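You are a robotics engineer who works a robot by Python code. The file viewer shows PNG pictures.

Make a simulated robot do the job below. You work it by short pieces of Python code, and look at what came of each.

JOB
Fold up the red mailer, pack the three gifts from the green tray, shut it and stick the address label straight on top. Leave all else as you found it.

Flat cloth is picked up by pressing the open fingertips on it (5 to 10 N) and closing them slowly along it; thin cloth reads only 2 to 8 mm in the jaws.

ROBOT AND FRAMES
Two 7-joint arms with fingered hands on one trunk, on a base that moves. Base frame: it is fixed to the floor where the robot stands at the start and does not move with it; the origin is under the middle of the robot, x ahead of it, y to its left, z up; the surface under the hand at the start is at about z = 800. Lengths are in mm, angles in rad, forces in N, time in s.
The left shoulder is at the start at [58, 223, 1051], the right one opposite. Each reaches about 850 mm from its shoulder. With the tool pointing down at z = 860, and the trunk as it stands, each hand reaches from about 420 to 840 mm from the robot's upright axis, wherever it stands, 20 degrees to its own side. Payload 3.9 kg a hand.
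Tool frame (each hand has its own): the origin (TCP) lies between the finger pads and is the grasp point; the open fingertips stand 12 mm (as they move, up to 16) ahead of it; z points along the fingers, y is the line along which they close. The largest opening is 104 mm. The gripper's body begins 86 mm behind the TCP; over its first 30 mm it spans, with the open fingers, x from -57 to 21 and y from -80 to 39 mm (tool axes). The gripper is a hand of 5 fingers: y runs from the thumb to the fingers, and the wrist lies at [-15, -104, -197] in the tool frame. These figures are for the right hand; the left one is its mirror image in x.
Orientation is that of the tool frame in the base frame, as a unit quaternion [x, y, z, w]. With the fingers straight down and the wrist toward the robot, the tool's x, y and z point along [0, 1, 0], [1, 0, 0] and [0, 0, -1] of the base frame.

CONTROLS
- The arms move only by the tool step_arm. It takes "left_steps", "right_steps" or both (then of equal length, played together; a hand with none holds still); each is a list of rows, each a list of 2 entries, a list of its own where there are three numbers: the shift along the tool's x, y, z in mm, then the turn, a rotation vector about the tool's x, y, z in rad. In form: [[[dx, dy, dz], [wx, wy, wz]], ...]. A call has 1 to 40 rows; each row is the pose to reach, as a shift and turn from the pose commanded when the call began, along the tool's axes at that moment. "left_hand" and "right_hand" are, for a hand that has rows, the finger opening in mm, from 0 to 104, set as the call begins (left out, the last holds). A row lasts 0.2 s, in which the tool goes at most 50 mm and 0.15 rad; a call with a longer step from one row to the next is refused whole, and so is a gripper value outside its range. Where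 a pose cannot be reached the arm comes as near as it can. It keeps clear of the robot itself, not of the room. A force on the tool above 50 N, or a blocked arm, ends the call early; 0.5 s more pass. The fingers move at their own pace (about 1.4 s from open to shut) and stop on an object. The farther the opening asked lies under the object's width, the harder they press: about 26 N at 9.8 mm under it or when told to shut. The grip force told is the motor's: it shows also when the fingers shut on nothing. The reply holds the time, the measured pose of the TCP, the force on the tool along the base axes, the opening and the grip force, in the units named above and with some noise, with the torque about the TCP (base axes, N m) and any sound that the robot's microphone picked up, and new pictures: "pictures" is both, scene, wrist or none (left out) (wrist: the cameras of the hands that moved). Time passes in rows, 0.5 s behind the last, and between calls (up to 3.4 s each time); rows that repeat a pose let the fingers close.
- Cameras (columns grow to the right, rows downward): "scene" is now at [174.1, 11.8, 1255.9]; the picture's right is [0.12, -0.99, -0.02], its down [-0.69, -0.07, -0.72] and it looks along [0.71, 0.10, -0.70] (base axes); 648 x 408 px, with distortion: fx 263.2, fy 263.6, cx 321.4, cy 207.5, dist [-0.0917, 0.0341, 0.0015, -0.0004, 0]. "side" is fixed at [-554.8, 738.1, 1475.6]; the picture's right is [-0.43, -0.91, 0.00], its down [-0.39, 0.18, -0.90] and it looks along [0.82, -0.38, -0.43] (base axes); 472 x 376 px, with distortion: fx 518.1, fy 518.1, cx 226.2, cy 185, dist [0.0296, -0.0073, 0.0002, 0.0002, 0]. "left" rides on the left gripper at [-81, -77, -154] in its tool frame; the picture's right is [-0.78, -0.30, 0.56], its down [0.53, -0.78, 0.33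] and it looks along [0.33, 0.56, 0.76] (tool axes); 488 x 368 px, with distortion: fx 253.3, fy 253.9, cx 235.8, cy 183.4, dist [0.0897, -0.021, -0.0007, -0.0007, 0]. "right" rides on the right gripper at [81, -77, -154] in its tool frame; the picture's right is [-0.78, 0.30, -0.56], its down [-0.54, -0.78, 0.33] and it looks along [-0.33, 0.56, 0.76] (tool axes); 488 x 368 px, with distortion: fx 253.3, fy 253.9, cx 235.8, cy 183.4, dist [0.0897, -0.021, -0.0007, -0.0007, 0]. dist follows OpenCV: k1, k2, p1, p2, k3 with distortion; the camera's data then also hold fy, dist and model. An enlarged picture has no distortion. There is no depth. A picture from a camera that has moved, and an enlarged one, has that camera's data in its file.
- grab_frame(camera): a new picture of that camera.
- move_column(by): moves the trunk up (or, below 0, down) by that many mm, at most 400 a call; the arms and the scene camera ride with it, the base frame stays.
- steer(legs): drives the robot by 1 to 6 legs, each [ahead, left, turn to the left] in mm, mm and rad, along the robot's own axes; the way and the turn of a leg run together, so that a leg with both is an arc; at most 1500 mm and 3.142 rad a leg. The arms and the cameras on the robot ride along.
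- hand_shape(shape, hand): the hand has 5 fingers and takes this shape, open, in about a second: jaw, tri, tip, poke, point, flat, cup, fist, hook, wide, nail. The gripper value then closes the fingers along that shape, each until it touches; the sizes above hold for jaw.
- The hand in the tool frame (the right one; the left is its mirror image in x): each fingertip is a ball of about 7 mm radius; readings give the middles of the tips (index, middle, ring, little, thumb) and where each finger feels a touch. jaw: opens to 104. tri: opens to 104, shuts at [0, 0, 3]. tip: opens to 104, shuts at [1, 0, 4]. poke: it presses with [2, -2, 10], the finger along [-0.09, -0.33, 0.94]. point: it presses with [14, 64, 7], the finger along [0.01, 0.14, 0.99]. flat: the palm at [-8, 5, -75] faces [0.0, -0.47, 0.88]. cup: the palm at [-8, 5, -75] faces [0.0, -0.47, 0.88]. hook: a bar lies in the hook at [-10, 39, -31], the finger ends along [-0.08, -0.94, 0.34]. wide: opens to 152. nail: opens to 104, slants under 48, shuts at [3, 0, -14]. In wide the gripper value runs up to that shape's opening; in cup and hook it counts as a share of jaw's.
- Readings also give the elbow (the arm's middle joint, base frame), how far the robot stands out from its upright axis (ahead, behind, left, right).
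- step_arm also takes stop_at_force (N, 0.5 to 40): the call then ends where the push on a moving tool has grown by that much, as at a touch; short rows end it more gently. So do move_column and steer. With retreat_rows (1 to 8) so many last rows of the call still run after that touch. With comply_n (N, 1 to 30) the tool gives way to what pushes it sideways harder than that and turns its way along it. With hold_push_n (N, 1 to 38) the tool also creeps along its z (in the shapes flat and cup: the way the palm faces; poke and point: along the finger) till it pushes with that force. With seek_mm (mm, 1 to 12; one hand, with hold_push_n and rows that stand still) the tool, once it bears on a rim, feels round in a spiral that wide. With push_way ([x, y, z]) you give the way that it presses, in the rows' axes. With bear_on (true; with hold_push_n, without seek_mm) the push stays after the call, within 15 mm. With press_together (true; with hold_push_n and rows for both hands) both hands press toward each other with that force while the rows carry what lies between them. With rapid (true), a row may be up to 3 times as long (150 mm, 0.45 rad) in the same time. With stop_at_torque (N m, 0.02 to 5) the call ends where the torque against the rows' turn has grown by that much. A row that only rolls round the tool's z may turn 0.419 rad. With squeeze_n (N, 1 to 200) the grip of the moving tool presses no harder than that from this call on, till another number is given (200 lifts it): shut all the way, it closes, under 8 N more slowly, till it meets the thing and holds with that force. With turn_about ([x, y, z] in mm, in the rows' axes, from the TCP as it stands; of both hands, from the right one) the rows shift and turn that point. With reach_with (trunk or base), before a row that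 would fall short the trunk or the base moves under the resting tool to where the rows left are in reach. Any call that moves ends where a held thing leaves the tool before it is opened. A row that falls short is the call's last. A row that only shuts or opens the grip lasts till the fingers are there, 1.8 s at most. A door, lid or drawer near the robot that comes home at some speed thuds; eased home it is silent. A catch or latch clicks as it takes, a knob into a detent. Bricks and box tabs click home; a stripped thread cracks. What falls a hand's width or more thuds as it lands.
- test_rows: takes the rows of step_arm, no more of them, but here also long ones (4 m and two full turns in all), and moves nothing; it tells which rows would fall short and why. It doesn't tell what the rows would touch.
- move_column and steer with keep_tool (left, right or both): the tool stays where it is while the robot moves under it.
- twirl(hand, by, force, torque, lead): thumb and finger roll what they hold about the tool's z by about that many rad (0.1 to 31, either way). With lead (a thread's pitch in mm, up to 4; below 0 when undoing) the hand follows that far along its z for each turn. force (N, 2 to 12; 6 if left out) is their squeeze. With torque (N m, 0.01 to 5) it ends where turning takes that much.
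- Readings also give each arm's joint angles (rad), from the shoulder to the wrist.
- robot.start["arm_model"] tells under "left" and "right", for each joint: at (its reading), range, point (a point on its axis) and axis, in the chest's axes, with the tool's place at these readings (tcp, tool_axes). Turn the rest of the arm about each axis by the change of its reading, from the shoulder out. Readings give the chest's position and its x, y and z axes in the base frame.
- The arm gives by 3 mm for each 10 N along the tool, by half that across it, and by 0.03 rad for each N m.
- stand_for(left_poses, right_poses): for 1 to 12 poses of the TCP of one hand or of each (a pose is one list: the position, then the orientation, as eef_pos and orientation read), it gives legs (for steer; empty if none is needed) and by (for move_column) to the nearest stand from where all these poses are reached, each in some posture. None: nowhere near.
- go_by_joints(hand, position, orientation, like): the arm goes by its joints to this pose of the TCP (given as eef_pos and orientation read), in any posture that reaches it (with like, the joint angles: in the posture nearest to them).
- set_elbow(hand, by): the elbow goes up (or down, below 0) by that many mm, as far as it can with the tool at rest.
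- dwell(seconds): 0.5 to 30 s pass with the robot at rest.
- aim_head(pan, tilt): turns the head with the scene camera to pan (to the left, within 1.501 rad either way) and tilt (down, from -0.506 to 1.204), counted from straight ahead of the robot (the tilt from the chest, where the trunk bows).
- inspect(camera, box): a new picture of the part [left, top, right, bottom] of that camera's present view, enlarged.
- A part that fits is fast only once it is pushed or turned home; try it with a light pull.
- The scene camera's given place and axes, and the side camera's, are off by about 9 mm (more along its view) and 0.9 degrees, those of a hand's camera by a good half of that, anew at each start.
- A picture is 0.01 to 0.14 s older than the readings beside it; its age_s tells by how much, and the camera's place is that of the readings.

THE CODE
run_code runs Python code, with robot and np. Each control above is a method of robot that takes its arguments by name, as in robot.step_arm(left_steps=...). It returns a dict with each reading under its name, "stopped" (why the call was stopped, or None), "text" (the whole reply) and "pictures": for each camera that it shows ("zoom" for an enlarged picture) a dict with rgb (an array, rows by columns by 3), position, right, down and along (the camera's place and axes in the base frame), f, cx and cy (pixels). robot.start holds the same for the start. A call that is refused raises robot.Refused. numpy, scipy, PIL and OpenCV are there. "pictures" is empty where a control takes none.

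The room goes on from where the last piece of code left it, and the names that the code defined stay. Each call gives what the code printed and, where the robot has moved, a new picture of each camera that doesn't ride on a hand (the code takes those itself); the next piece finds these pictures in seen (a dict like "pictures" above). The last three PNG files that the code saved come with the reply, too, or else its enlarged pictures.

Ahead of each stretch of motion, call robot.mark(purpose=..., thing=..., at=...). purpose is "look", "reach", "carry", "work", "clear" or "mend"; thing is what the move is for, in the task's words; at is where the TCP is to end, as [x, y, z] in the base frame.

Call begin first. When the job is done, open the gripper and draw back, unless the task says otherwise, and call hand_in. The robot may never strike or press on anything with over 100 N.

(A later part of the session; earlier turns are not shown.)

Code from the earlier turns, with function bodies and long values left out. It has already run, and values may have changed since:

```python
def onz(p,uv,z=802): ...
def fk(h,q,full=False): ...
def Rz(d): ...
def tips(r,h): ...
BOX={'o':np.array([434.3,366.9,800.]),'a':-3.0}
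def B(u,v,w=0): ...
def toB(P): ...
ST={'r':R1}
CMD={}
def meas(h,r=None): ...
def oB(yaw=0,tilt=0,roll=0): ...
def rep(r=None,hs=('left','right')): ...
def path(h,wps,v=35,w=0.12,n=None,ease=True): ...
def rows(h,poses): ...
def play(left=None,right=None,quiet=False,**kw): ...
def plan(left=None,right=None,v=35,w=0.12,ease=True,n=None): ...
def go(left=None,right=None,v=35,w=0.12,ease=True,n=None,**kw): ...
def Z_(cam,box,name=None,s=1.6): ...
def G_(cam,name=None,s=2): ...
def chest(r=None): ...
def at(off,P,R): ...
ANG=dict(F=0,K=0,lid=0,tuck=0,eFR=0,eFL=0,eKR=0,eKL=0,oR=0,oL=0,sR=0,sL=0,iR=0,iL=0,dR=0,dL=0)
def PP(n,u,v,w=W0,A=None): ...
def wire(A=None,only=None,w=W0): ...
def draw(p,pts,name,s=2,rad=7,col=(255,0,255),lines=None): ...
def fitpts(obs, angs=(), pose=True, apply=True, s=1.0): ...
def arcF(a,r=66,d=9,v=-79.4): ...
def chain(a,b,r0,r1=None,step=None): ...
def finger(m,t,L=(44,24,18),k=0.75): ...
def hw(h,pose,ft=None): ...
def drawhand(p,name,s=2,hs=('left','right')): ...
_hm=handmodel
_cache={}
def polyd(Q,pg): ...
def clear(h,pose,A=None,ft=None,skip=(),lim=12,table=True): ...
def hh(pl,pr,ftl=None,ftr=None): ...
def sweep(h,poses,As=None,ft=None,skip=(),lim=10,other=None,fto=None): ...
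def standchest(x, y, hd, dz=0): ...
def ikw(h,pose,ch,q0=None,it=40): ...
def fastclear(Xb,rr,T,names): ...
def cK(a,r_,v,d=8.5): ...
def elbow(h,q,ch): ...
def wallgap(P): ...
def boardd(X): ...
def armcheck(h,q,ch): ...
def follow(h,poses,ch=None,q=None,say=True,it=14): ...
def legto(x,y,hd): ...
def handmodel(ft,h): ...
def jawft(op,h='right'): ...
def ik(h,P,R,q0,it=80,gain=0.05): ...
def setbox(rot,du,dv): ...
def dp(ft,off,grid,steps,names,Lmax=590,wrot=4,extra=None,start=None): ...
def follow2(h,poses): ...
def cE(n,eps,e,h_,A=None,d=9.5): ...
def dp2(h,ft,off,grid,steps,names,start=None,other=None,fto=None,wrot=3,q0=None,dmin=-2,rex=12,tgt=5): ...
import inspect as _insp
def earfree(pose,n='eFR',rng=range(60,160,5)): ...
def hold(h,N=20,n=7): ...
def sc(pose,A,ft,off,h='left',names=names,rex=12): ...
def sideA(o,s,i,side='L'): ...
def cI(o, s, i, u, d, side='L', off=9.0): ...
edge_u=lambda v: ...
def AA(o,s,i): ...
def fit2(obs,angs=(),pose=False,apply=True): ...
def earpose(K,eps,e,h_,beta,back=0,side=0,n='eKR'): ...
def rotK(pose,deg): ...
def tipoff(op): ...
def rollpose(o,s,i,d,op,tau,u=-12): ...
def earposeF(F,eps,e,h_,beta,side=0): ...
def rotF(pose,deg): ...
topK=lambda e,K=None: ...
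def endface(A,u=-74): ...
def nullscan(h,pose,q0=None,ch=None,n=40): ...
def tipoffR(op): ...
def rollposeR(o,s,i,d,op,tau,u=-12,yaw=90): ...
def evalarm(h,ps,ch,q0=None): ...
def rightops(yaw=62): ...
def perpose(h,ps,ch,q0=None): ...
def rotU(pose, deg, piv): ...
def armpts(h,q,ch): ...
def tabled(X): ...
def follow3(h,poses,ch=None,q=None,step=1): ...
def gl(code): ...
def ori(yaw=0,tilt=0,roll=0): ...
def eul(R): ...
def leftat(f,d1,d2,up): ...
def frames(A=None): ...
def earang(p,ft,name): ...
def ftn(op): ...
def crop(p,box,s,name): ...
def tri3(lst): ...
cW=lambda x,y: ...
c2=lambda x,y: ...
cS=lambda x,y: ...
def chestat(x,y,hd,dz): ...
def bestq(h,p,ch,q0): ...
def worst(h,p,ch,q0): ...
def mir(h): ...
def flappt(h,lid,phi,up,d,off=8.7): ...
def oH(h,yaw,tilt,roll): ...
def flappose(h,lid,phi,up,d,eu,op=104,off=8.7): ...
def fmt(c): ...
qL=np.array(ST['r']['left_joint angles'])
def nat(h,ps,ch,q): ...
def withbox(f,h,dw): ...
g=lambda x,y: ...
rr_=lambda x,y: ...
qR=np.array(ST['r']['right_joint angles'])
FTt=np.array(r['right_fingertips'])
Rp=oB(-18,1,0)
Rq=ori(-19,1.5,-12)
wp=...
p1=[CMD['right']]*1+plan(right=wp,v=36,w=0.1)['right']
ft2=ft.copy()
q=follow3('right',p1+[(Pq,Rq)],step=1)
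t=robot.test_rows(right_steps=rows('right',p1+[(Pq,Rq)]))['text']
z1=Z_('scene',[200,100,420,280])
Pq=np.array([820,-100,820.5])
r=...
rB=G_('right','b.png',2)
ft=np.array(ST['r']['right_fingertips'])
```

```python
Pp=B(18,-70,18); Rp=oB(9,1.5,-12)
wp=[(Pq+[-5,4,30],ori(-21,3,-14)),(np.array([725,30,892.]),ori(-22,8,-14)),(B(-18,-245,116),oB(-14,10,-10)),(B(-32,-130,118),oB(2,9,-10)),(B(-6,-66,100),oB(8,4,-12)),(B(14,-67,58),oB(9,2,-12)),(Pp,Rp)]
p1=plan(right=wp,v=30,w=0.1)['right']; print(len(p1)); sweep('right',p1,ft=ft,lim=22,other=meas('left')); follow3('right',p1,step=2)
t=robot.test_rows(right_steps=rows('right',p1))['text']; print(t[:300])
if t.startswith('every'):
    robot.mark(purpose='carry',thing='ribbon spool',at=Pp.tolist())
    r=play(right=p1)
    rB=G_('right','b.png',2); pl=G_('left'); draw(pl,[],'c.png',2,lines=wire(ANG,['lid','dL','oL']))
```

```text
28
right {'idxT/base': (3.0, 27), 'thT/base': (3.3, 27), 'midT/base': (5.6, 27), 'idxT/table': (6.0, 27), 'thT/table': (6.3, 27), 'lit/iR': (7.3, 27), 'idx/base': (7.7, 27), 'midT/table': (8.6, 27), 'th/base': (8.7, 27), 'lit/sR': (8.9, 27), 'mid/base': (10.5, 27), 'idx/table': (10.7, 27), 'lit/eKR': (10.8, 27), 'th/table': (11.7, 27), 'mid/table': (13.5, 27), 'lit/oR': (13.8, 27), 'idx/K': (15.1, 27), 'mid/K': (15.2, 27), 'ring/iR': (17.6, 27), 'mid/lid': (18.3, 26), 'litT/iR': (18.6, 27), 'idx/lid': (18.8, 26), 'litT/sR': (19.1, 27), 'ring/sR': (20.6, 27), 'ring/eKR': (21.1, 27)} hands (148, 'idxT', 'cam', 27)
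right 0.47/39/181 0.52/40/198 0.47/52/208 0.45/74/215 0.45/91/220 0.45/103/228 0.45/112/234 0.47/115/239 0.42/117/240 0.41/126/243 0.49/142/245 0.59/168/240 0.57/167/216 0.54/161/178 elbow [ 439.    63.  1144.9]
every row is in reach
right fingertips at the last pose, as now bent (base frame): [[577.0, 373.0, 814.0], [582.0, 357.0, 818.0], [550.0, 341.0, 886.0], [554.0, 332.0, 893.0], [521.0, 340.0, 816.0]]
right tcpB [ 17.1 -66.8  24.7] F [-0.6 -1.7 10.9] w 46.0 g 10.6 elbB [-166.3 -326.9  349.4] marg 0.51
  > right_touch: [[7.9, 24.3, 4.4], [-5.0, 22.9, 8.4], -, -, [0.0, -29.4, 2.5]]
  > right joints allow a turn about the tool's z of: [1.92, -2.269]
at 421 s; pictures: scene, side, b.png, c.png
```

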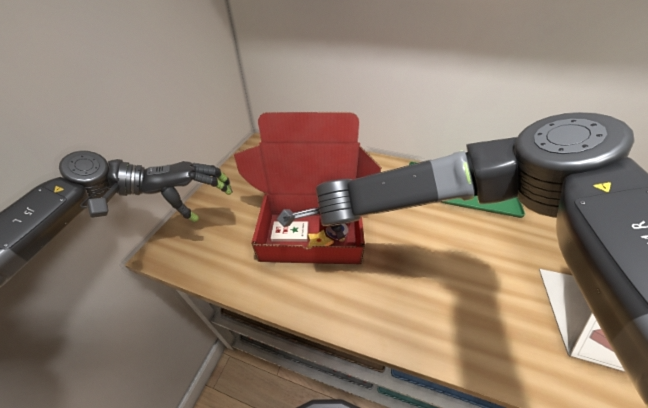

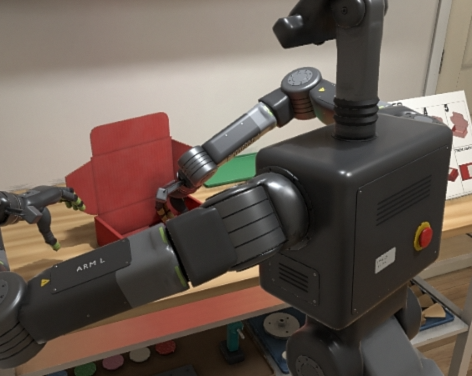

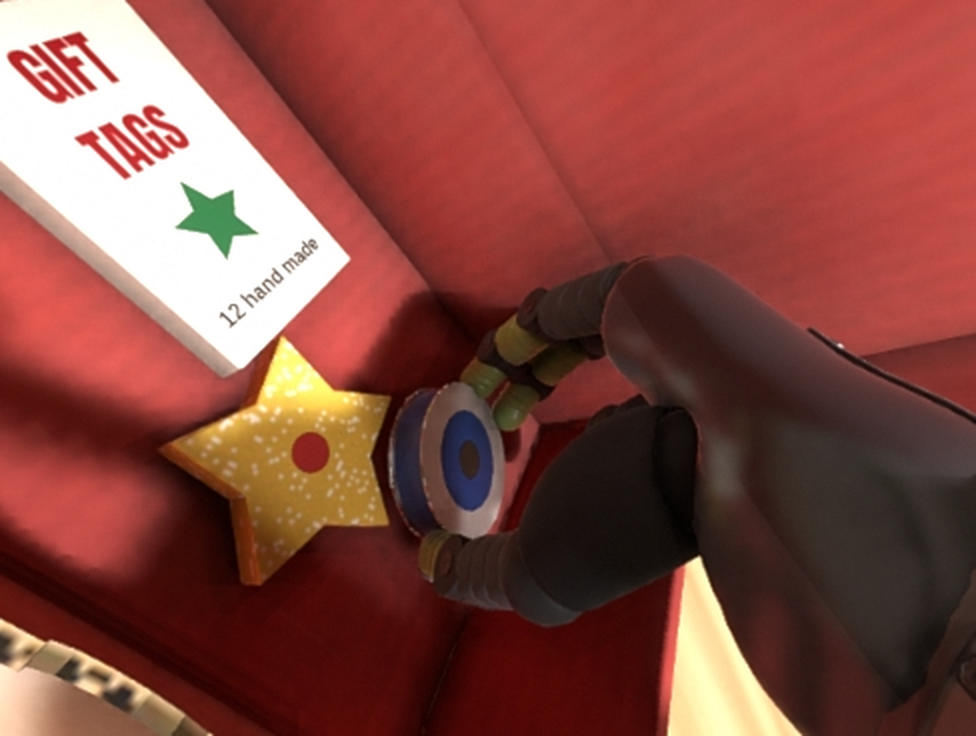

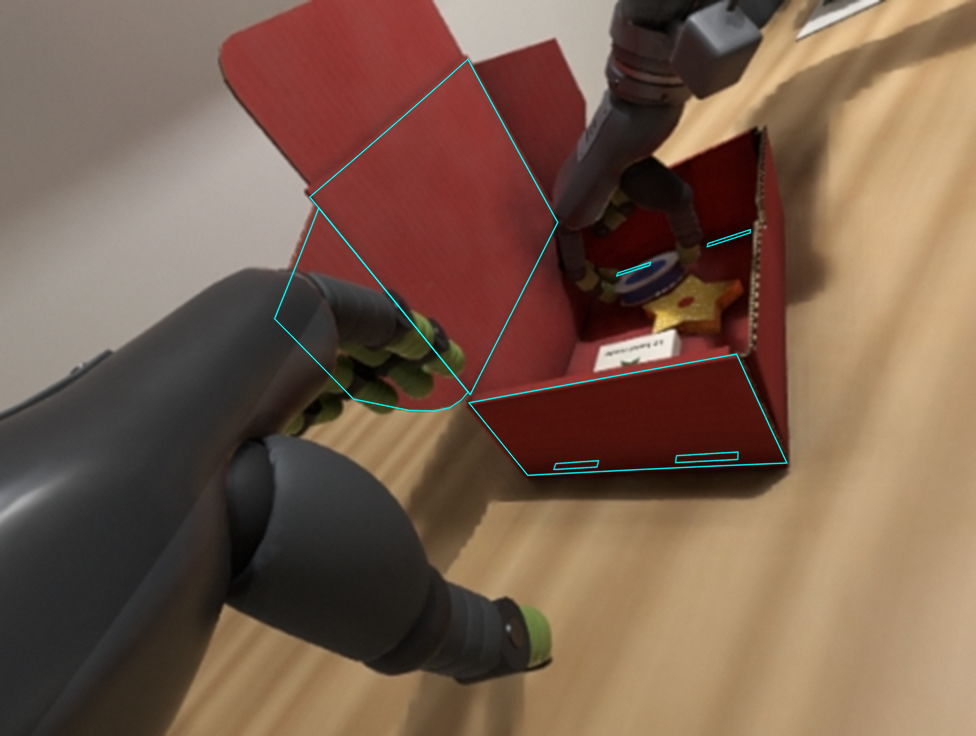

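```python
r=play(right=[(B(16,-70,22),Rp)]*2+[(B(16,-70,18),Rp)],right_hand=63)
robot.mark(purpose='work',thing='red mailer (hold its floor down)',at=B(16,-70,15).tolist())
r=play(right=[(B(16,-70,12),Rp),(B(16,-70,7),Rp),(B(16,-70,4),Rp)]); print(toB(tips(r,'right'))[[0,1,4]])
rB=G_('right','b.png',2); pl=G_('left'); draw(pl,[],'c.png',2,lines=wire(ANG,['lid','dL','oL']))
z1=Z_('scene',[200,100,420,280]); draw(z1,[],'a.png',2,lines=wire(ANG,['base','F','lid','dL','dR']))
```

```text
right tcpB [ 15.7 -69.8  19.5] F [0.  0.6 0.1] w 64.5 g 0.1 elbB [-164.5 -323.9  354.6] marg 0.49
  > right_touch: [-, [-10.1, 65.6, -35.7], -, -, -]
  > right joints allow a turn about the tool's z of: [1.92, -2.269]
right tcpB [ 15.8 -67.5  15.8] F [-2.4 -1.  19.1] w 63.3 g 0.0 elbB [-163.8 -324.   349. ] marg 0.50
  > right_touch: [[11.9, 40.8, 11.0], [-9.7, 64.8, -35.8], -, -, [2.4, -45.8, 10.7]]
  > right joints allow a turn about the tool's z of: [1.92, -0.873]
[[ 52.7 -54.6  12. ]
 [ 55.  -70.9  15.3]
 [-23.9 -77.4  12.1]]
at 423 s; pictures: scene, side, b.png, c.png, a.png
```

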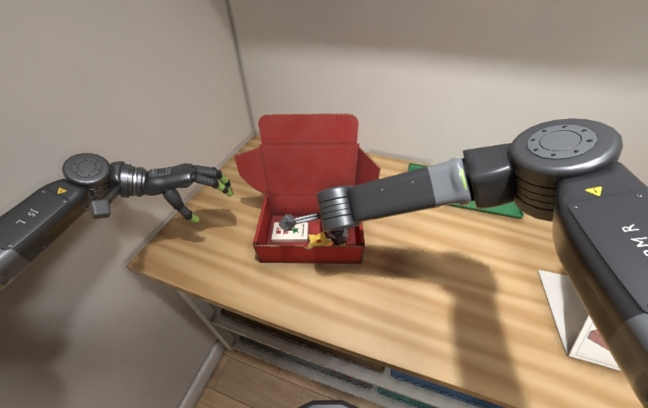

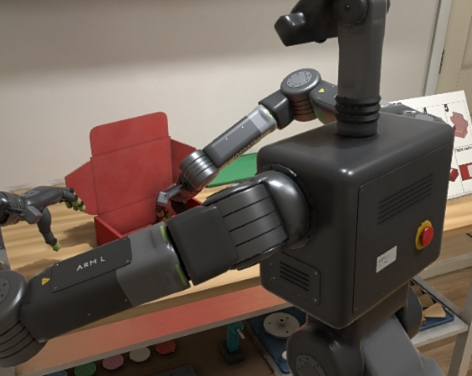

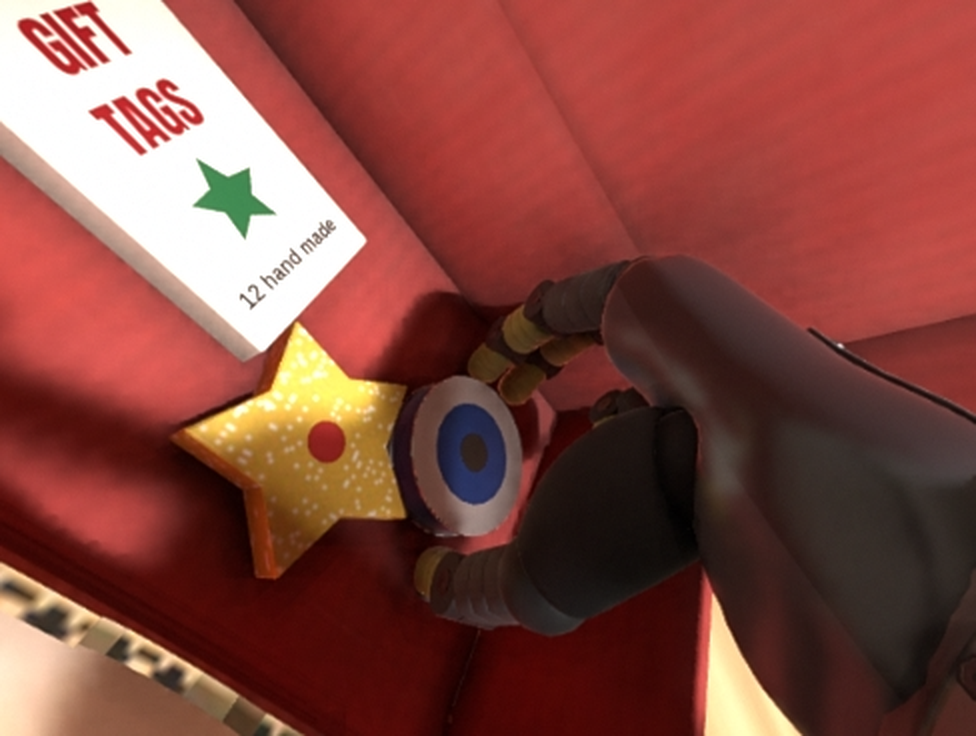

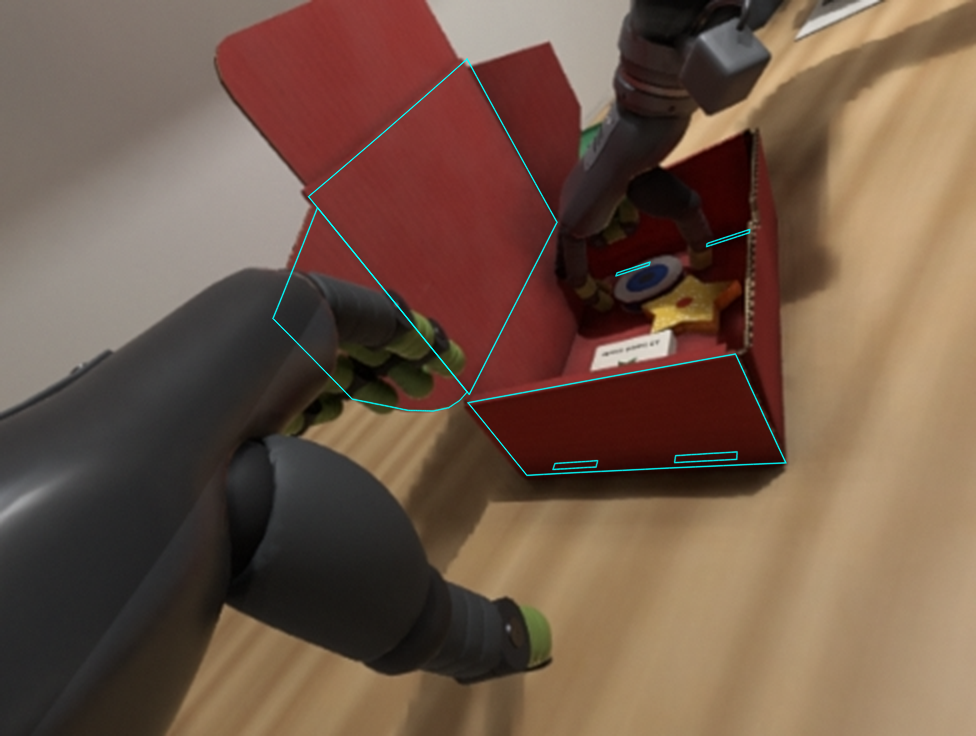

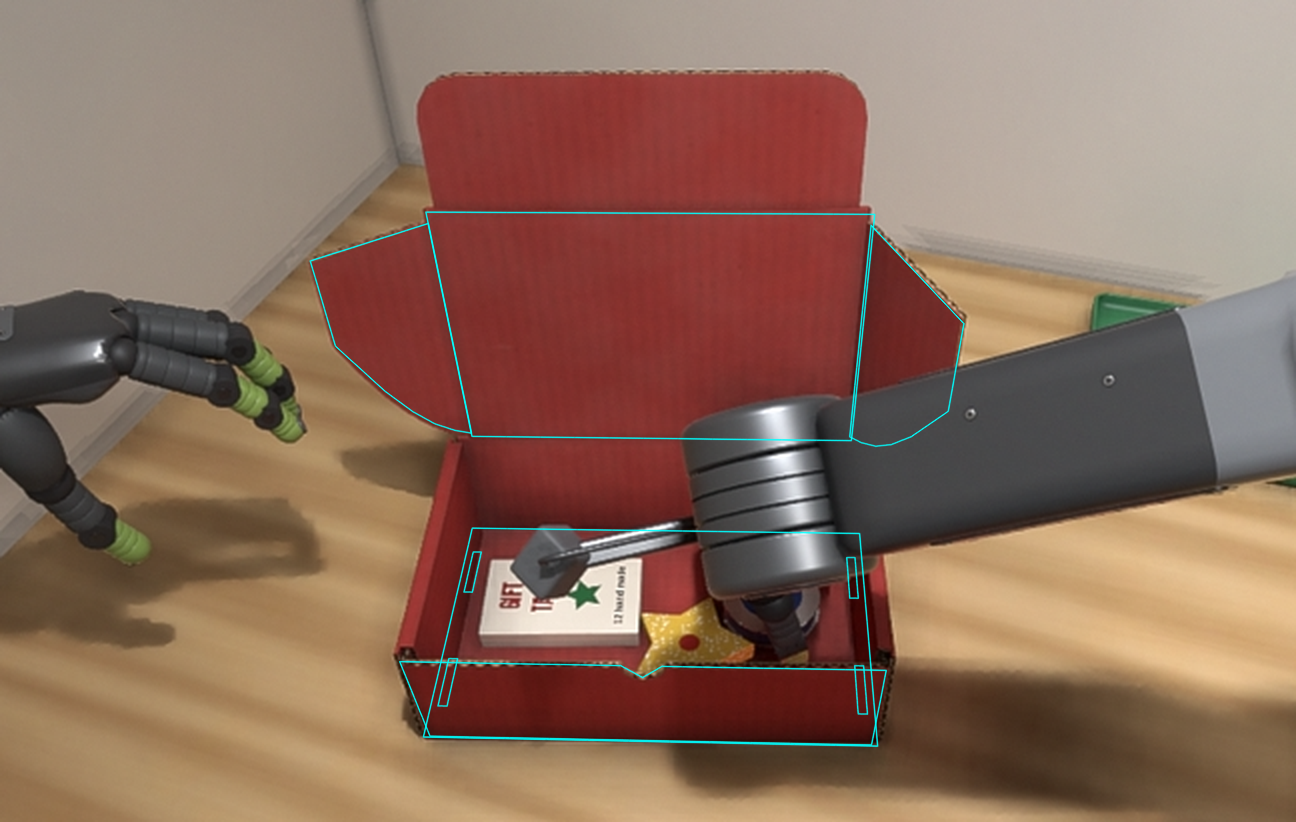

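```python
BOX['o']=B(2.2,0,0)
euL=(48,32,14)
ks=[(5,0,92,84,euL,104,22),(5,0,92,54,euL,104,19),(8,18,92,53,euL,104,14),(11,42,92,52,euL,104,11),(12,66,92,50,euL),(11,88,92,48,euL),(10,110,92,46,euL)]
fp=[flappose('left',*k) for k in ks]; print(toB(CMD['left'][0]),eul(CMD['left'][1]),[toB(p[0]).round().tolist() for p in fp])
wa=[(B(40,240,136),oH('left',55,32,12))]
p1=plan(left=wa+fp[:1],v=20,w=0.1)['left']; sv=CMD['left']; CMD['left']=p1[-1]; p2_=path('left',fp[1:],v=14,ease=False); CMD['left']=sv
print(len(p1),len(p2_)); ftL=jawft(104,'left'); sweep('left',p1,ft=ftL,lim=18); q=follow3('left',p1+p2_); print(hh(p2_[-1],meas('right'),ftL,None),worst('left',p1[-1],chest(),q))
robot.mark(purpose='work',thing="left dust flap of the mailer's lid",at=p2_[-1][0].tolist())
r=play(left=p1+p2_,left_hand=104); rep(r,['right']); print(armcheck('left',np.array(r['left_joint angles']),chest()))
z1=Z_('scene',[200,100,420,280]); draw(z1,[],'a.png',2,lines=wire({'lid':10,'dL':102},['lid','dR','dL']))
pl=G_('left'); draw(pl,[],'c.png',2,lines=wire({'lid':10,'dL':102},['lid','dL']))
```

```text
[-12.7 220.8 128.9] [-64.  28.  -6.] [[71.0, 232.0, 139.0], [68.0, 202.0, 139.0], [41.0, 203.0, 139.0], [13.0, 194.0, 136.0], [-4.0, 176.0, 134.0], [-8.0, 159.0, 134.0], [-5.0, 141.0, 135.0]]
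6 11
left {'idxT/dL': (13.9, 4), 'idx/dL': (16.9, 4)} hands 
left 0.93/58/198 0.92/60/195 0.90/63/192 0.86/66/190 0.81/68/191 0.76/70/192 0.72/71/192 0.69/71/192 0.68/69/192 0.66/63/192 0.64/59/191 0.63/57/190 0.60/55/188 0.57/53/187 0.52/53/187 0.47/54/187 0.43/54/188 elbow [  51.6  765.7 1038.2]
(115, 'idx', 'cam') (np.float64(1.01), 54, 88)
left tcpB [ -3.5 142.3 137.7] F [-0.4  2.4  0.6] w 98.4 g 0.1 elbB [-370.4  451.8  236.5] marg 0.41
  > left_touch: [[-11.6, 63.6, 7.9], -, -, -, -]
  > right_touch: [[13.1, 42.0, 12.1], -, -, -, [3.3, -45.7, 9.8]]
  > left joints allow a turn about the tool's z of: [5.76, -0.175]
  > the left wrist leant on something, up to 8 N
right tcpB [ 13.9 -68.5  15.5] F [-3.2 -2.4 19.7] w 63.1 g 0.1 elbB [-168.  -326.   348.9] marg 0.50
  > left_touch: [[-11.6, 63.6, 7.9], -, -, -, -]
  > right_touch: [[13.1, 42.0, 12.1], -, -, -, [3.3, -45.7, 9.8]]
  > left joints allow a turn about the tool's z of: [5.76, -0.175]
  > the left wrist leant on something, up to 8 N
53.87207108032999
at 427 s; pictures: scene, side, a.png, c.png
```

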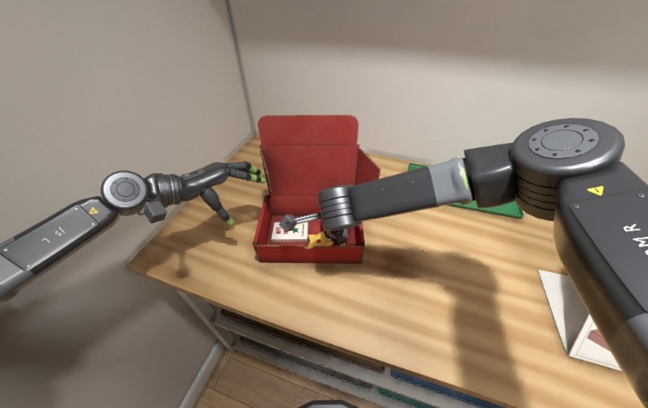

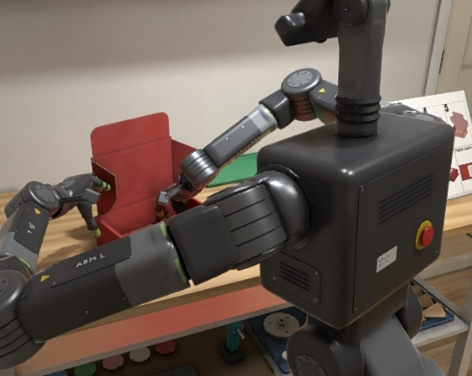

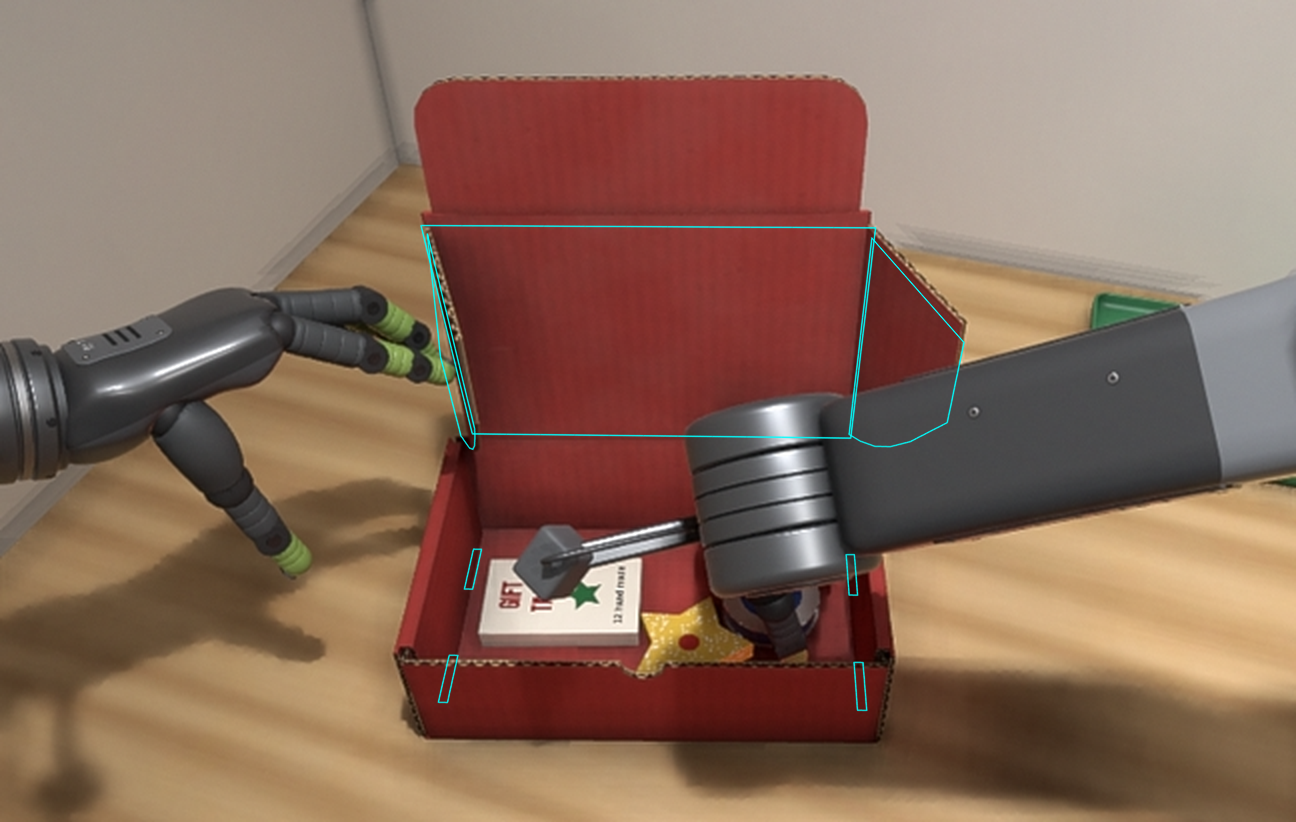

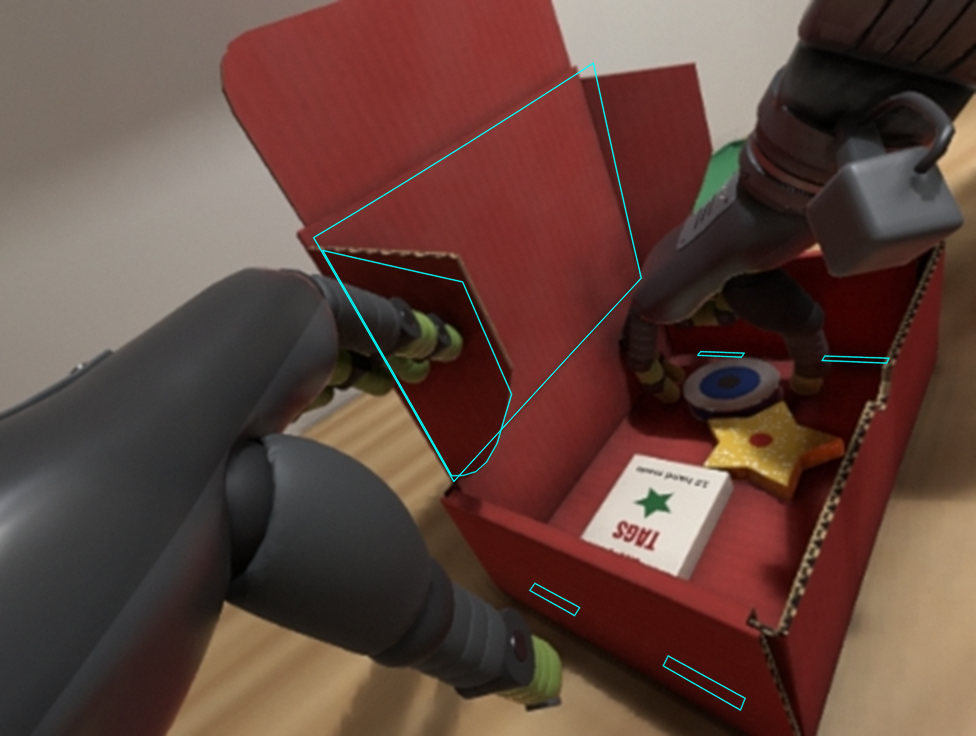

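```python
q=qL; ch=chest(); q=np.array(ST['r']['left_joint angles'])
for p in (p1+p2_)[::-1]:
    q,m=ikw('left',p,ch,q,20); P,Rt,ax,pt=fk('left',q,True); W=pt@ch[1].T+ch[0]; wr_=p[0]+p[1]@np.array([15,-104,-197.])
    print(wr_.round(),round(wallgap(wr_)+78),W[5].round(),round(wallgap(W[5])+78),W[6].round(),round(wallgap(W[6])+78),q.round(2))
zW=Z_('scene',[0,100,260,300],'a.png',2.2); zS_=Z_('side',[0,130,150,330],'b.png',2)
```

```text
[ 347.  696. 1040.] 186 [ 347.  696. 1040.] 186 [ 387.  663. 1021.] 216 [ 1.   1.1 -1.1  1.7 -1.1  0.5  2.6]
[ 341.  708. 1039.] 174 [ 340.  708. 1039.] 174 [ 380.  676. 1020.] 205 [ 1.   1.1 -1.   1.7 -1.   0.6  2.5]
[ 340.  721. 1039.] 161 [ 339.  722. 1039.] 161 [ 379.  689. 1020.] 191 [ 1.   1.1 -1.   1.7 -1.   0.6  2.5]
[ 340.  734. 1039.] 148 [ 339.  735. 1039.] 148 [ 379.  702. 1020.] 178 [ 1.   1.1 -1.   1.6 -1.   0.6  2.4]
[ 347.  747. 1040.] 135 [ 346.  747. 1040.] 135 [ 386.  714. 1021.] 166 [ 1.   1.1 -0.9  1.6 -0.9  0.7  2.4]
[ 356.  756. 1042.] 126 [ 355.  756. 1042.] 125 [ 395.  724. 1023.] 156 [ 1.   1.  -0.9  1.5 -0.9  0.7  2.4]
[ 367.  763. 1044.] 118 [ 367.  764. 1043.] 117 [ 407.  731. 1024.] 148 [ 1.   1.  -0.9  1.4 -0.9  0.7  2.3]
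[ 380.  768. 1044.] 112 [ 380.  769. 1044.] 112 [ 420.  736. 1025.] 142 [ 1.1  1.  -0.9  1.4 -0.9  0.8  2.3]
[ 397.  771. 1044.] 109 [ 396.  771. 1044.] 108 [ 436.  738. 1025.] 139 [ 1.1  0.9 -0.9  1.3 -0.9  0.8  2.3]
[ 403.  775. 1044.] 104 [ 403.  775. 1044.] 104 [ 443.  742. 1025.] 135 [ 1.1  0.9 -0.9  1.3 -0.9  0.8  2.3]
[ 402.  786. 1044.] 93 [ 402.  786. 1044.] 93 [ 442.  754. 1025.] 123 [ 1.1  0.9 -0.9  1.2 -0.9  0.8  2.3]
[ 399.  803. 1044.] 76 [ 398.  803. 1044.] 76 [ 438.  771. 1025.] 107 [ 1.1  0.9 -0.9  1.2 -0.9  0.9  2.2]
[ 392.  808. 1044.] 72 [ 391.  809. 1044.] 71 [ 430.  774. 1024.] 103 [ 1.1  0.9 -0.9  1.2 -0.9  0.9  2.2]
[ 385.  814. 1043.] 66 [ 384.  814. 1043.] 66 [ 421.  778. 1023.] 100 [ 1.1  0.9 -0.9  1.2 -0.9  1.   2.1]
[ 377.  815. 1045.] 65 [ 376.  816. 1045.] 65 [ 411.  778. 1025.] 100 [ 1.1  0.9 -0.9  1.2 -0.8  1.   2.1]
[ 369.  809. 1048.] 72 [ 369.  809. 1048.] 72 [ 402.  771. 1026.] 108 [ 1.1  1.  -0.9  1.3 -0.9  1.1  2.1]
[ 364.  799. 1050.] 82 [ 364.  799. 1050.] 82 [ 395.  760. 1028.] 119 [ 1.   1.  -0.9  1.4 -0.9  1.1  2.1]
at 427 s; pictures: a.png, b.png
```

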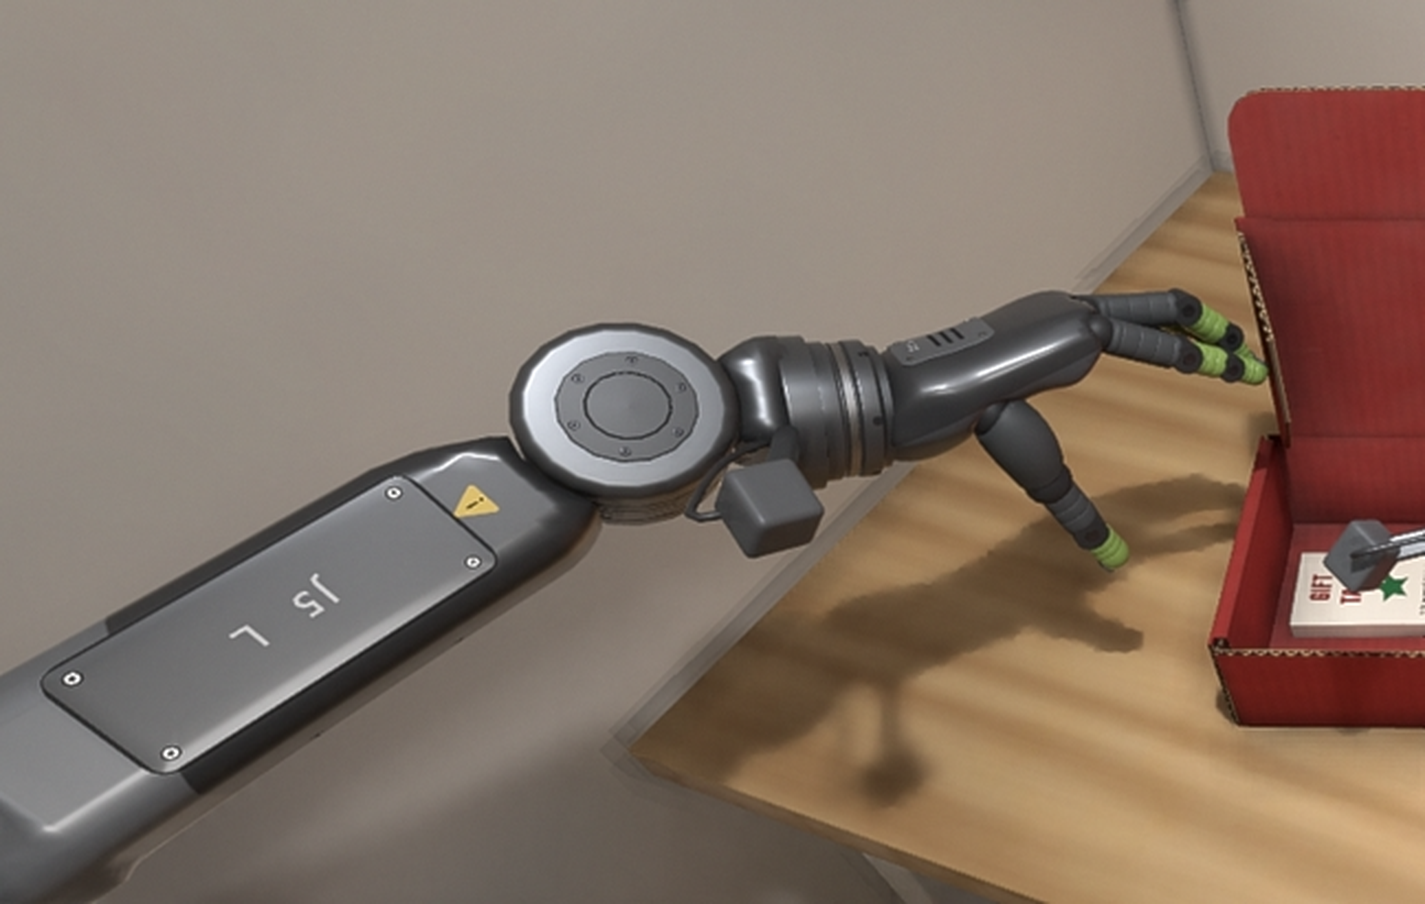

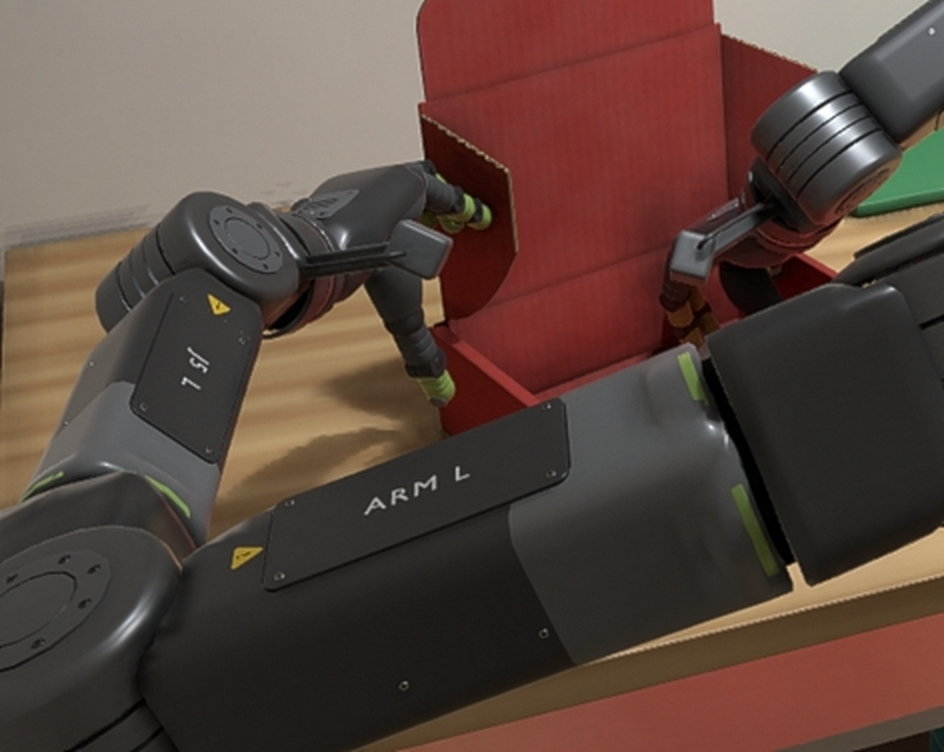

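```python
A_,n_=handmodel(ST['r']['right_fingertips'],'right'); print(A_[n_=='mid'].round(1).tolist(), ST['r']['right_fingertips'])
obs=[(z1,(422,211),2,'lid',(301,110.7)),(z1,(871,210),2,'lid',(301,-110.7)),(z1,(964,323),2,'dR',(272,-176,1.8)),(pl,(457,255),2,'dL',(272,176,1.8)),(pl,(513,377),2,'dL',(217,176,1.8)),(pl,(298,232),2,'lid',(301,110.7)),(pl,(576,68),2,'lid',(301,-110.7)),(z1,(457,340),2,'dL',(272,176,1.8)),
 (z1,(401,660),2,'F',(-151.7,118,1.8)),(z1,(888,665),2,'F',(-151.7,-118,1.8)),(z1,(423,739),2,'oL',(-78,121,0.3)),(z1,(881,742),2,'oR',(-78,-121,0.3))]
ANG.update(dL=105); fit2(obs,('lid','dL','dR','F','K'),pose=True)
X=toB(tips(ST['r'],'left'))[0]; T_=frames()['dL']; print('tip in flap',(X-T_[:3,3])@T_[:3,:3],ST['r']['left_fingertips'][0],toB(CMD['left'][0])-toB(meas('left')[0]))
```

```text
[[-11.0, 28.0, -78.0, 9.5], [-10.7, 30.9, -71.3, 9.4], [-10.4, 33.8, -64.5, 9.3], [-10.1, 36.7, -57.8, 9.2], [-9.8, 39.6, -51.0, 9.2], [-9.5, 42.5, -44.3, 9.1], [-9.2, 45.3, -37.6, 9.0], [-9.2, 45.3, -37.6, 9.0], [-8.8, 45.2, -29.6, 8.8], [-8.4, 45.0, -21.6, 8.7], [-8.0, 44.9, -13.6, 8.5], [-8.0, 44.9, -13.6, 8.5], [-7.8, 42.9, -7.9, 8.0], [-7.5, 40.9, -2.2, 7.5]] [[8.2, 38.5, 4.4], [-7.3, 38.9, 3.5], [-25.0, -7.4, -54.4], [-35.4, -8.4, -61.9], [0.2, -40.1, 3.0]]
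box [522.4 417.9 800. ] 14.85 {'lid': 3.0, 'dL': 109.9, 'dR': 50.1, 'F': 85.5, 'K': 87.2} res [1.9 1.6 0.8 1.7 2.3 2.9 0.7 1.6 0.8 0.6 0.2 0.3]
tip in flap [240.8 158.7 -10. ] [-7.3, 56.3, 3.0] [-1.3 -1.7 -2.5]
at 427 s; pictures: none, as the robot has not moved
```

```python
src=_insp.getsource(_hm).replace('L=(44,24,18) if i<3 else (36,20,17)','L=(48,27,19.5) if i<3 else (39,22,18)').replace("S['wrist']=[(-15,-104,-197,52)]","S['wrist']=[(-15,-104,-197,60)]").replace('def handmodel','def _hm')
exec(src); _cache.clear()
A_,n_=handmodel(ST['r']['right_fingertips'],'right'); print(A_[n_=='mid'].round(1).tolist()[5:9])
def armcheck(h,q,ch):
    P,Rt,ax,pt=fk(h,q,True); W=pt@ch[1].T+ch[0]; e=W[3]; w=ch[1]@(P+Rt@np.array([-15 if h=='right' else 15,-104,-197]))+ch[0]
    X=np.linspace(e,w,10); rr=np.r_[72,60,[46]*6,54,66]
    return float((boardd(X)-rr).min()) if h=='right' else float(min(wallgap(e),wallgap(w)+78-68))
ANG.update(lid=4,K=85.5,dL=56,dR=50,F=85.3)
FT={'left':jawft(104,'left'),'right':np.array([[8.2,38.5,4.6],[-8,38.9,4.5],[-25,-7.4,-54.4],[-35.4,-8.4,-61.9],[0.2,-39.5,3.5]])}
EU={'left':(42,31,16),'right':(38,31,16)}
def pad(h,lid,phi,up=105,d=26,off=5.5,dv=0,eu=None):
    P=flappt(h,lid,phi,up,d,off)+Rz(BOX['a'])@np.array([0,mir(h)*dv,0]); return at(FT[h][0],P,oH(h,*(eu or EU[h])))
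for h in('left','right'):
    ks=[(4,99),(20,99),(35,99),(50,99),(58,99)]
    ps_=[pad(h,*k) for k in ks]; q=follow3(h,ps_)
    for k,p in zip(ks,ps_): print('  ',k,toB(FT[h][0]@p[1].T+p[0]),fmt(clear(h,pad(h,*k,off=8.7),{'lid':k[0],'dR':k[1],'dL':k[1]},FT[h],lim=12)))
    print(worst(h,ps_[0],chest(),q),worst(h,ps_[-1],chest(),q))
```

```text
[[-9.5, 50.3, -44.8, 9.1], [-9.2, 54.8, -38.2, 9.0], [-9.2, 54.8, -38.2, 9.0], [-8.8, 53.6, -29.2, 8.8]]
left 0.32/44/208 0.43/40/197 0.46/38/180 0.54/38/158 0.58/39/145 elbow [  14.5  782.5 1088.9]
   (4, 99) [ 56.8 112.1 181.8] {'idxT/dL': 0.2, 'idx/dL': 2.0, 'midT/dL': 10.1}
   (20, 99) [ 28.7 112.1 170.7] {'idxT/dL': 0.2, 'idx/dL': 1.7, 'midT/dL': 10.4}
   (35, 99) [  6.2 112.1 153.6] {'idxT/dL': 0.2, 'idx/dL': 1.5, 'midT/dL': 10.7, 'idx/lid': 11.6}
   (50, 99) [-11.1 112.1 131.2] {'idxT/dL': 0.2, 'idx/dL': 1.3, 'idx/lid': 8.6, 'midT/dL': 11.2}
   (58, 99) [-17.8 112.1 117.7] {'idxT/dL': 0.2, 'idx/dL': 1.2, 'idx/lid': 7.4, 'midT/dL': 11.5}
(np.float64(0.68), 43, 60) (np.float64(0.58), 37, 110)
right 0.59/97/219 0.57/95/208 0.49/93/190 0.45/88/168 0.45/85/155 elbow [ 351.3 -185.2 1086.7]
   (4, 99) [  56.8 -112.1  181.8] {'idxT/dR': 0.2, 'idx/dR': 0.3, 'midT/dR': 10.7, 'mid/dR': 11.0}
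   (20, 99) [  28.7 -112.1  170.7] {'idx/dR': -0.2, 'idxT/dR': 0.2, 'idx/lid': 8.8, 'midT/dR': 10.9, 'mid/dR': 11.0}
   (35, 99) [   6.2 -112.1  153.6] {'idx/dR': -0.8, 'idxT/dR': 0.2, 'idx/lid': 5.3, 'mid/dR': 10.8, 'midT/dR': 11.2}
   (50, 99) [ -11.1 -112.1  131.2] {'idx/dR': -1.3, 'idxT/dR': 0.2, 'idx/lid': 2.8, 'mid/dR': 10.7, 'midT/dR': 11.6}
   (58, 99) [ -17.8 -112.1  117.7] {'idx/dR': -1.5, 'idxT/dR': 0.2, 'idx/lid': 2.0, 'mid/dR': 10.8, 'midT/dR': 11.8}
(np.float64(0.67), 28, -8) (np.float64(0.45), 59, -22)
at 427 s; pictures: none, as the robot has not moved
```

```python
FTt104=FTt.copy()
for h,ftt,eus in[('right',FTt104,[(38,31,16),(30,30,24),(25,30,30)]),('left',FT['left'],[(42,31,16),(38,32,22),(34,34,26)])]:
    FT[h]=ftt
    for eu in eus:
        ks=[(4,99),(30,99),(56,99)]; ps_=[pad(h,*k,eu=eu) for k in ks]; print(h,eu,'n_tool',(ps_[0][1].T@(Rz(BOX['a'])@np.array([0,-mir(h),0]))).round(2)); q=follow3(h,ps_)
        k=ks[-1]; print('    ',fmt(clear(h,pad(h,*k,off=8.7,eu=eu),{'lid':k[0],'dR':k[1],'dL':k[1]},FT[h],lim=12)))
```

```text
right (38, 31, 16) n_tool [0.8 0.4 0.5]
right 0.60/94/207 0.47/93/185 0.41/86/147 elbow [ 341.4 -195.1 1083.3]
     {'idxT/dR': 0.2, 'idx/dR': 1.4, 'idx/lid': 8.2}
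right (30, 30, 24) n_tool [0.8 0.3 0.6]
right 0.55/94/204 0.41/95/182 0.36/90/143 elbow [ 343.6 -191.5 1078. ]
     {'idxT/dR': 0.2, 'idx/dR': 2.0, 'idx/lid': 9.7}
right (25, 30, 30) n_tool [0.8 0.1 0.6]
right 0.51/88/197 0.38/90/176 0.33/85/137 elbow [ 344.8 -188.2 1070.4]
     {'idxT/dR': 0.2, 'idx/dR': 2.5, 'idx/lid': 11.3}
left (42, 31, 16) n_tool [-0.7  0.5  0.5]
left 0.32/44/208 0.44/38/186 0.58/39/148 elbow [  15.3  782.6 1090.7]
     {'idxT/dL': 0.2, 'idx/dL': 1.2, 'idx/lid': 7.7, 'midT/dL': 11.4}
left (38, 32, 22) n_tool [-0.7  0.4  0.6]
left 0.36/42/199 0.45/38/177 0.55/39/140 elbow [  12.   782.6 1088.4]
     {'idxT/dL': 0.2, 'idx/dL': 1.7, 'idx/lid': 9.0}
left (34, 34, 26) n_tool [-0.8  0.3  0.6]
left 0.43/42/188 0.47/38/166 0.50/40/130 elbow [   7.4  781.8 1080.6]
     {'idxT/dL': 0.2, 'idx/dL': 2.2, 'idx/lid': 10.5}
at 427 s; pictures: none, as the robot has not moved
```

```python
EU={'left':(35,34,25),'right':(29,31,25)}
Lback=pad('left',4,99,dv=50); Rpre=pad('right',4,99,dv=68)
Pm,Rm=meas('right')
wr1=[(B(13,-68,22),Rm),(B(6,-68,62),oB(10,3,-10)),(B(-20,-80,104),oB(14,10,-4))]
a_r=[CMD['right']]*2+plan(right=wr1,v=24)['right']; a_l=path('left',[(B(-4,168,139),oH('left',44,33,18)),Lback],n=len(a_r))
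sweep('right',a_r[3:],lim=10); follow3('left',a_l); follow3('right',a_r)
sv=dict(CMD); CMD['right']=a_r[-1]; CMD['left']=a_l[-1]
b_r=plan(right=[(B(-48,-140,126),oB(22,22,10)),(B(-30,-205,146),oB(28,30,22)),Rpre],v=26,w=0.1)['right']; CMD['right']=b_r[-1]
sweep('right',b_r,ft=FTt104,lim=16); follow3('right',b_r)
c_r=path('right',[pad('right',4,99,dv=50),pad('right',4,99)],n=8); c_l=[Lback]*2+path('left',[pad('left',4,99)],n=6); CMD.update(sv)
print(len(a_r),len(b_r),toB(Rpre[0]),toB(Lback[0]),fmt(clear('left',Lback,None,FT['left'],lim=20)))
```

```text
right {'mid/lid': (7.4, 0), 'mid/K': (7.5, 0)} hands 
left 0.44/52/187 0.44/50/186 0.44/48/185 0.44/46/185 0.44/43/185 0.44/42/186 0.44/40/187 0.44/40/188 elbow [  28.8  781.1 1091.5]
right 0.48/163/145 0.48/163/145 0.50/163/160 0.51/161/177 0.53/160/197 0.54/150/212 0.55/140/222 0.54/131/228 elbow [ 428.2  -13.7 1192.9]
right {'thT/F': (9.1, 0), 'thT/sR': (12.2, 0), 'thT/iR': (12.7, 0), 'thT/oR': (13.8, 1), 'thT/eFR': (14.2, 1), 'th/F': (14.8, 0)} hands 
right 0.47/120/227 0.41/107/224 0.35/99/221 0.31/100/216 0.29/110/211 0.31/119/207 0.37/106/202 0.43/94/198 0.50/87/199 0.57/80/199 elbow [ 340.9 -201.  1140.9]
8 10 [   9.4 -201.6  153.2] [ 12.1 185.1 151.7] {'idxT/dL': 19.2}
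at 427 s; pictures: none, as the robot has not moved
```

```python
Lback=pad('left',4,99,dv=40)
a_l=path('left',[(B(-2,165,141),oH('left',43,33,19)),Lback],n=len(a_r))
robot.mark(purpose='reach',thing="dust flaps of the mailer's lid",at=Rpre[0].tolist())
r=play(left=a_l,right=a_r,quiet=True); print(r['stopped'])
if not r['stopped']:
    b_r=plan(right=[(B(-46,-140,130),oB(22,22,10)),(B(-30,-205,148),oB(28,30,22)),Rpre],v=26,w=0.1)['right']
    sv=dict(CMD); CMD['right']=b_r[-1]; c_r=path('right',[pad('right',4,99,dv=45),pad('right',4,99)],n=8); c_l=[Lback]*(len(b_r)+2)+path('left',[pad('left',4,99)],n=6); CMD.update(sv)
    robot.mark(purpose='work',thing="dust flaps of the mailer's lid",at=c_r[-1][0].tolist())
    r=play(left=c_l,right=b_r+c_r,right_hand=104)
ANG.update(dL=99,dR=99)
z1=Z_('scene',[200,100,420,280]); draw(z1,[],'a.png',2.2,lines=wire(ANG,['lid','dR','dL','F']))
pl=G_('left'); draw(pl,[],'c.png',2,lines=wire(ANG,['lid','dL','dR'])); pr=G_('right'); draw(pr,[],'b.png',2,lines=wire(ANG,['lid','dL','dR']))
print([toB(tips(r,h))[0] for h in('left','right')])
```

```text
None
left tcpB [ 13.4 136.8 152.1] F [-0.8  3.4  0.6] w 98.5 g 0.1 elbB [-357.3  467.6  305.6] marg -0.03
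right tcpB [   9.3 -134.8  156.1] F [-0.4 -3.7  0.4] w 95.3 g 0.1 elbB [-293.2 -523.6  322.5] marg 0.51
  > left_touch: [[-9.0, 64.9, 7.2], -, -, -, -]
  > right_touch: [[10.8, 66.0, 7.4], -, -, -, -]
  > left joints allow a turn about the tool's z of: [0.0, 0.0]
  > right joints allow a turn about the tool's z of: [2.269, -6.283]
[array([ 59.1, 115.4, 181.9]), array([  57.9, -114.8,  184.2])]
at 435 s; pictures: scene, side, a.png, c.png, b.png
```

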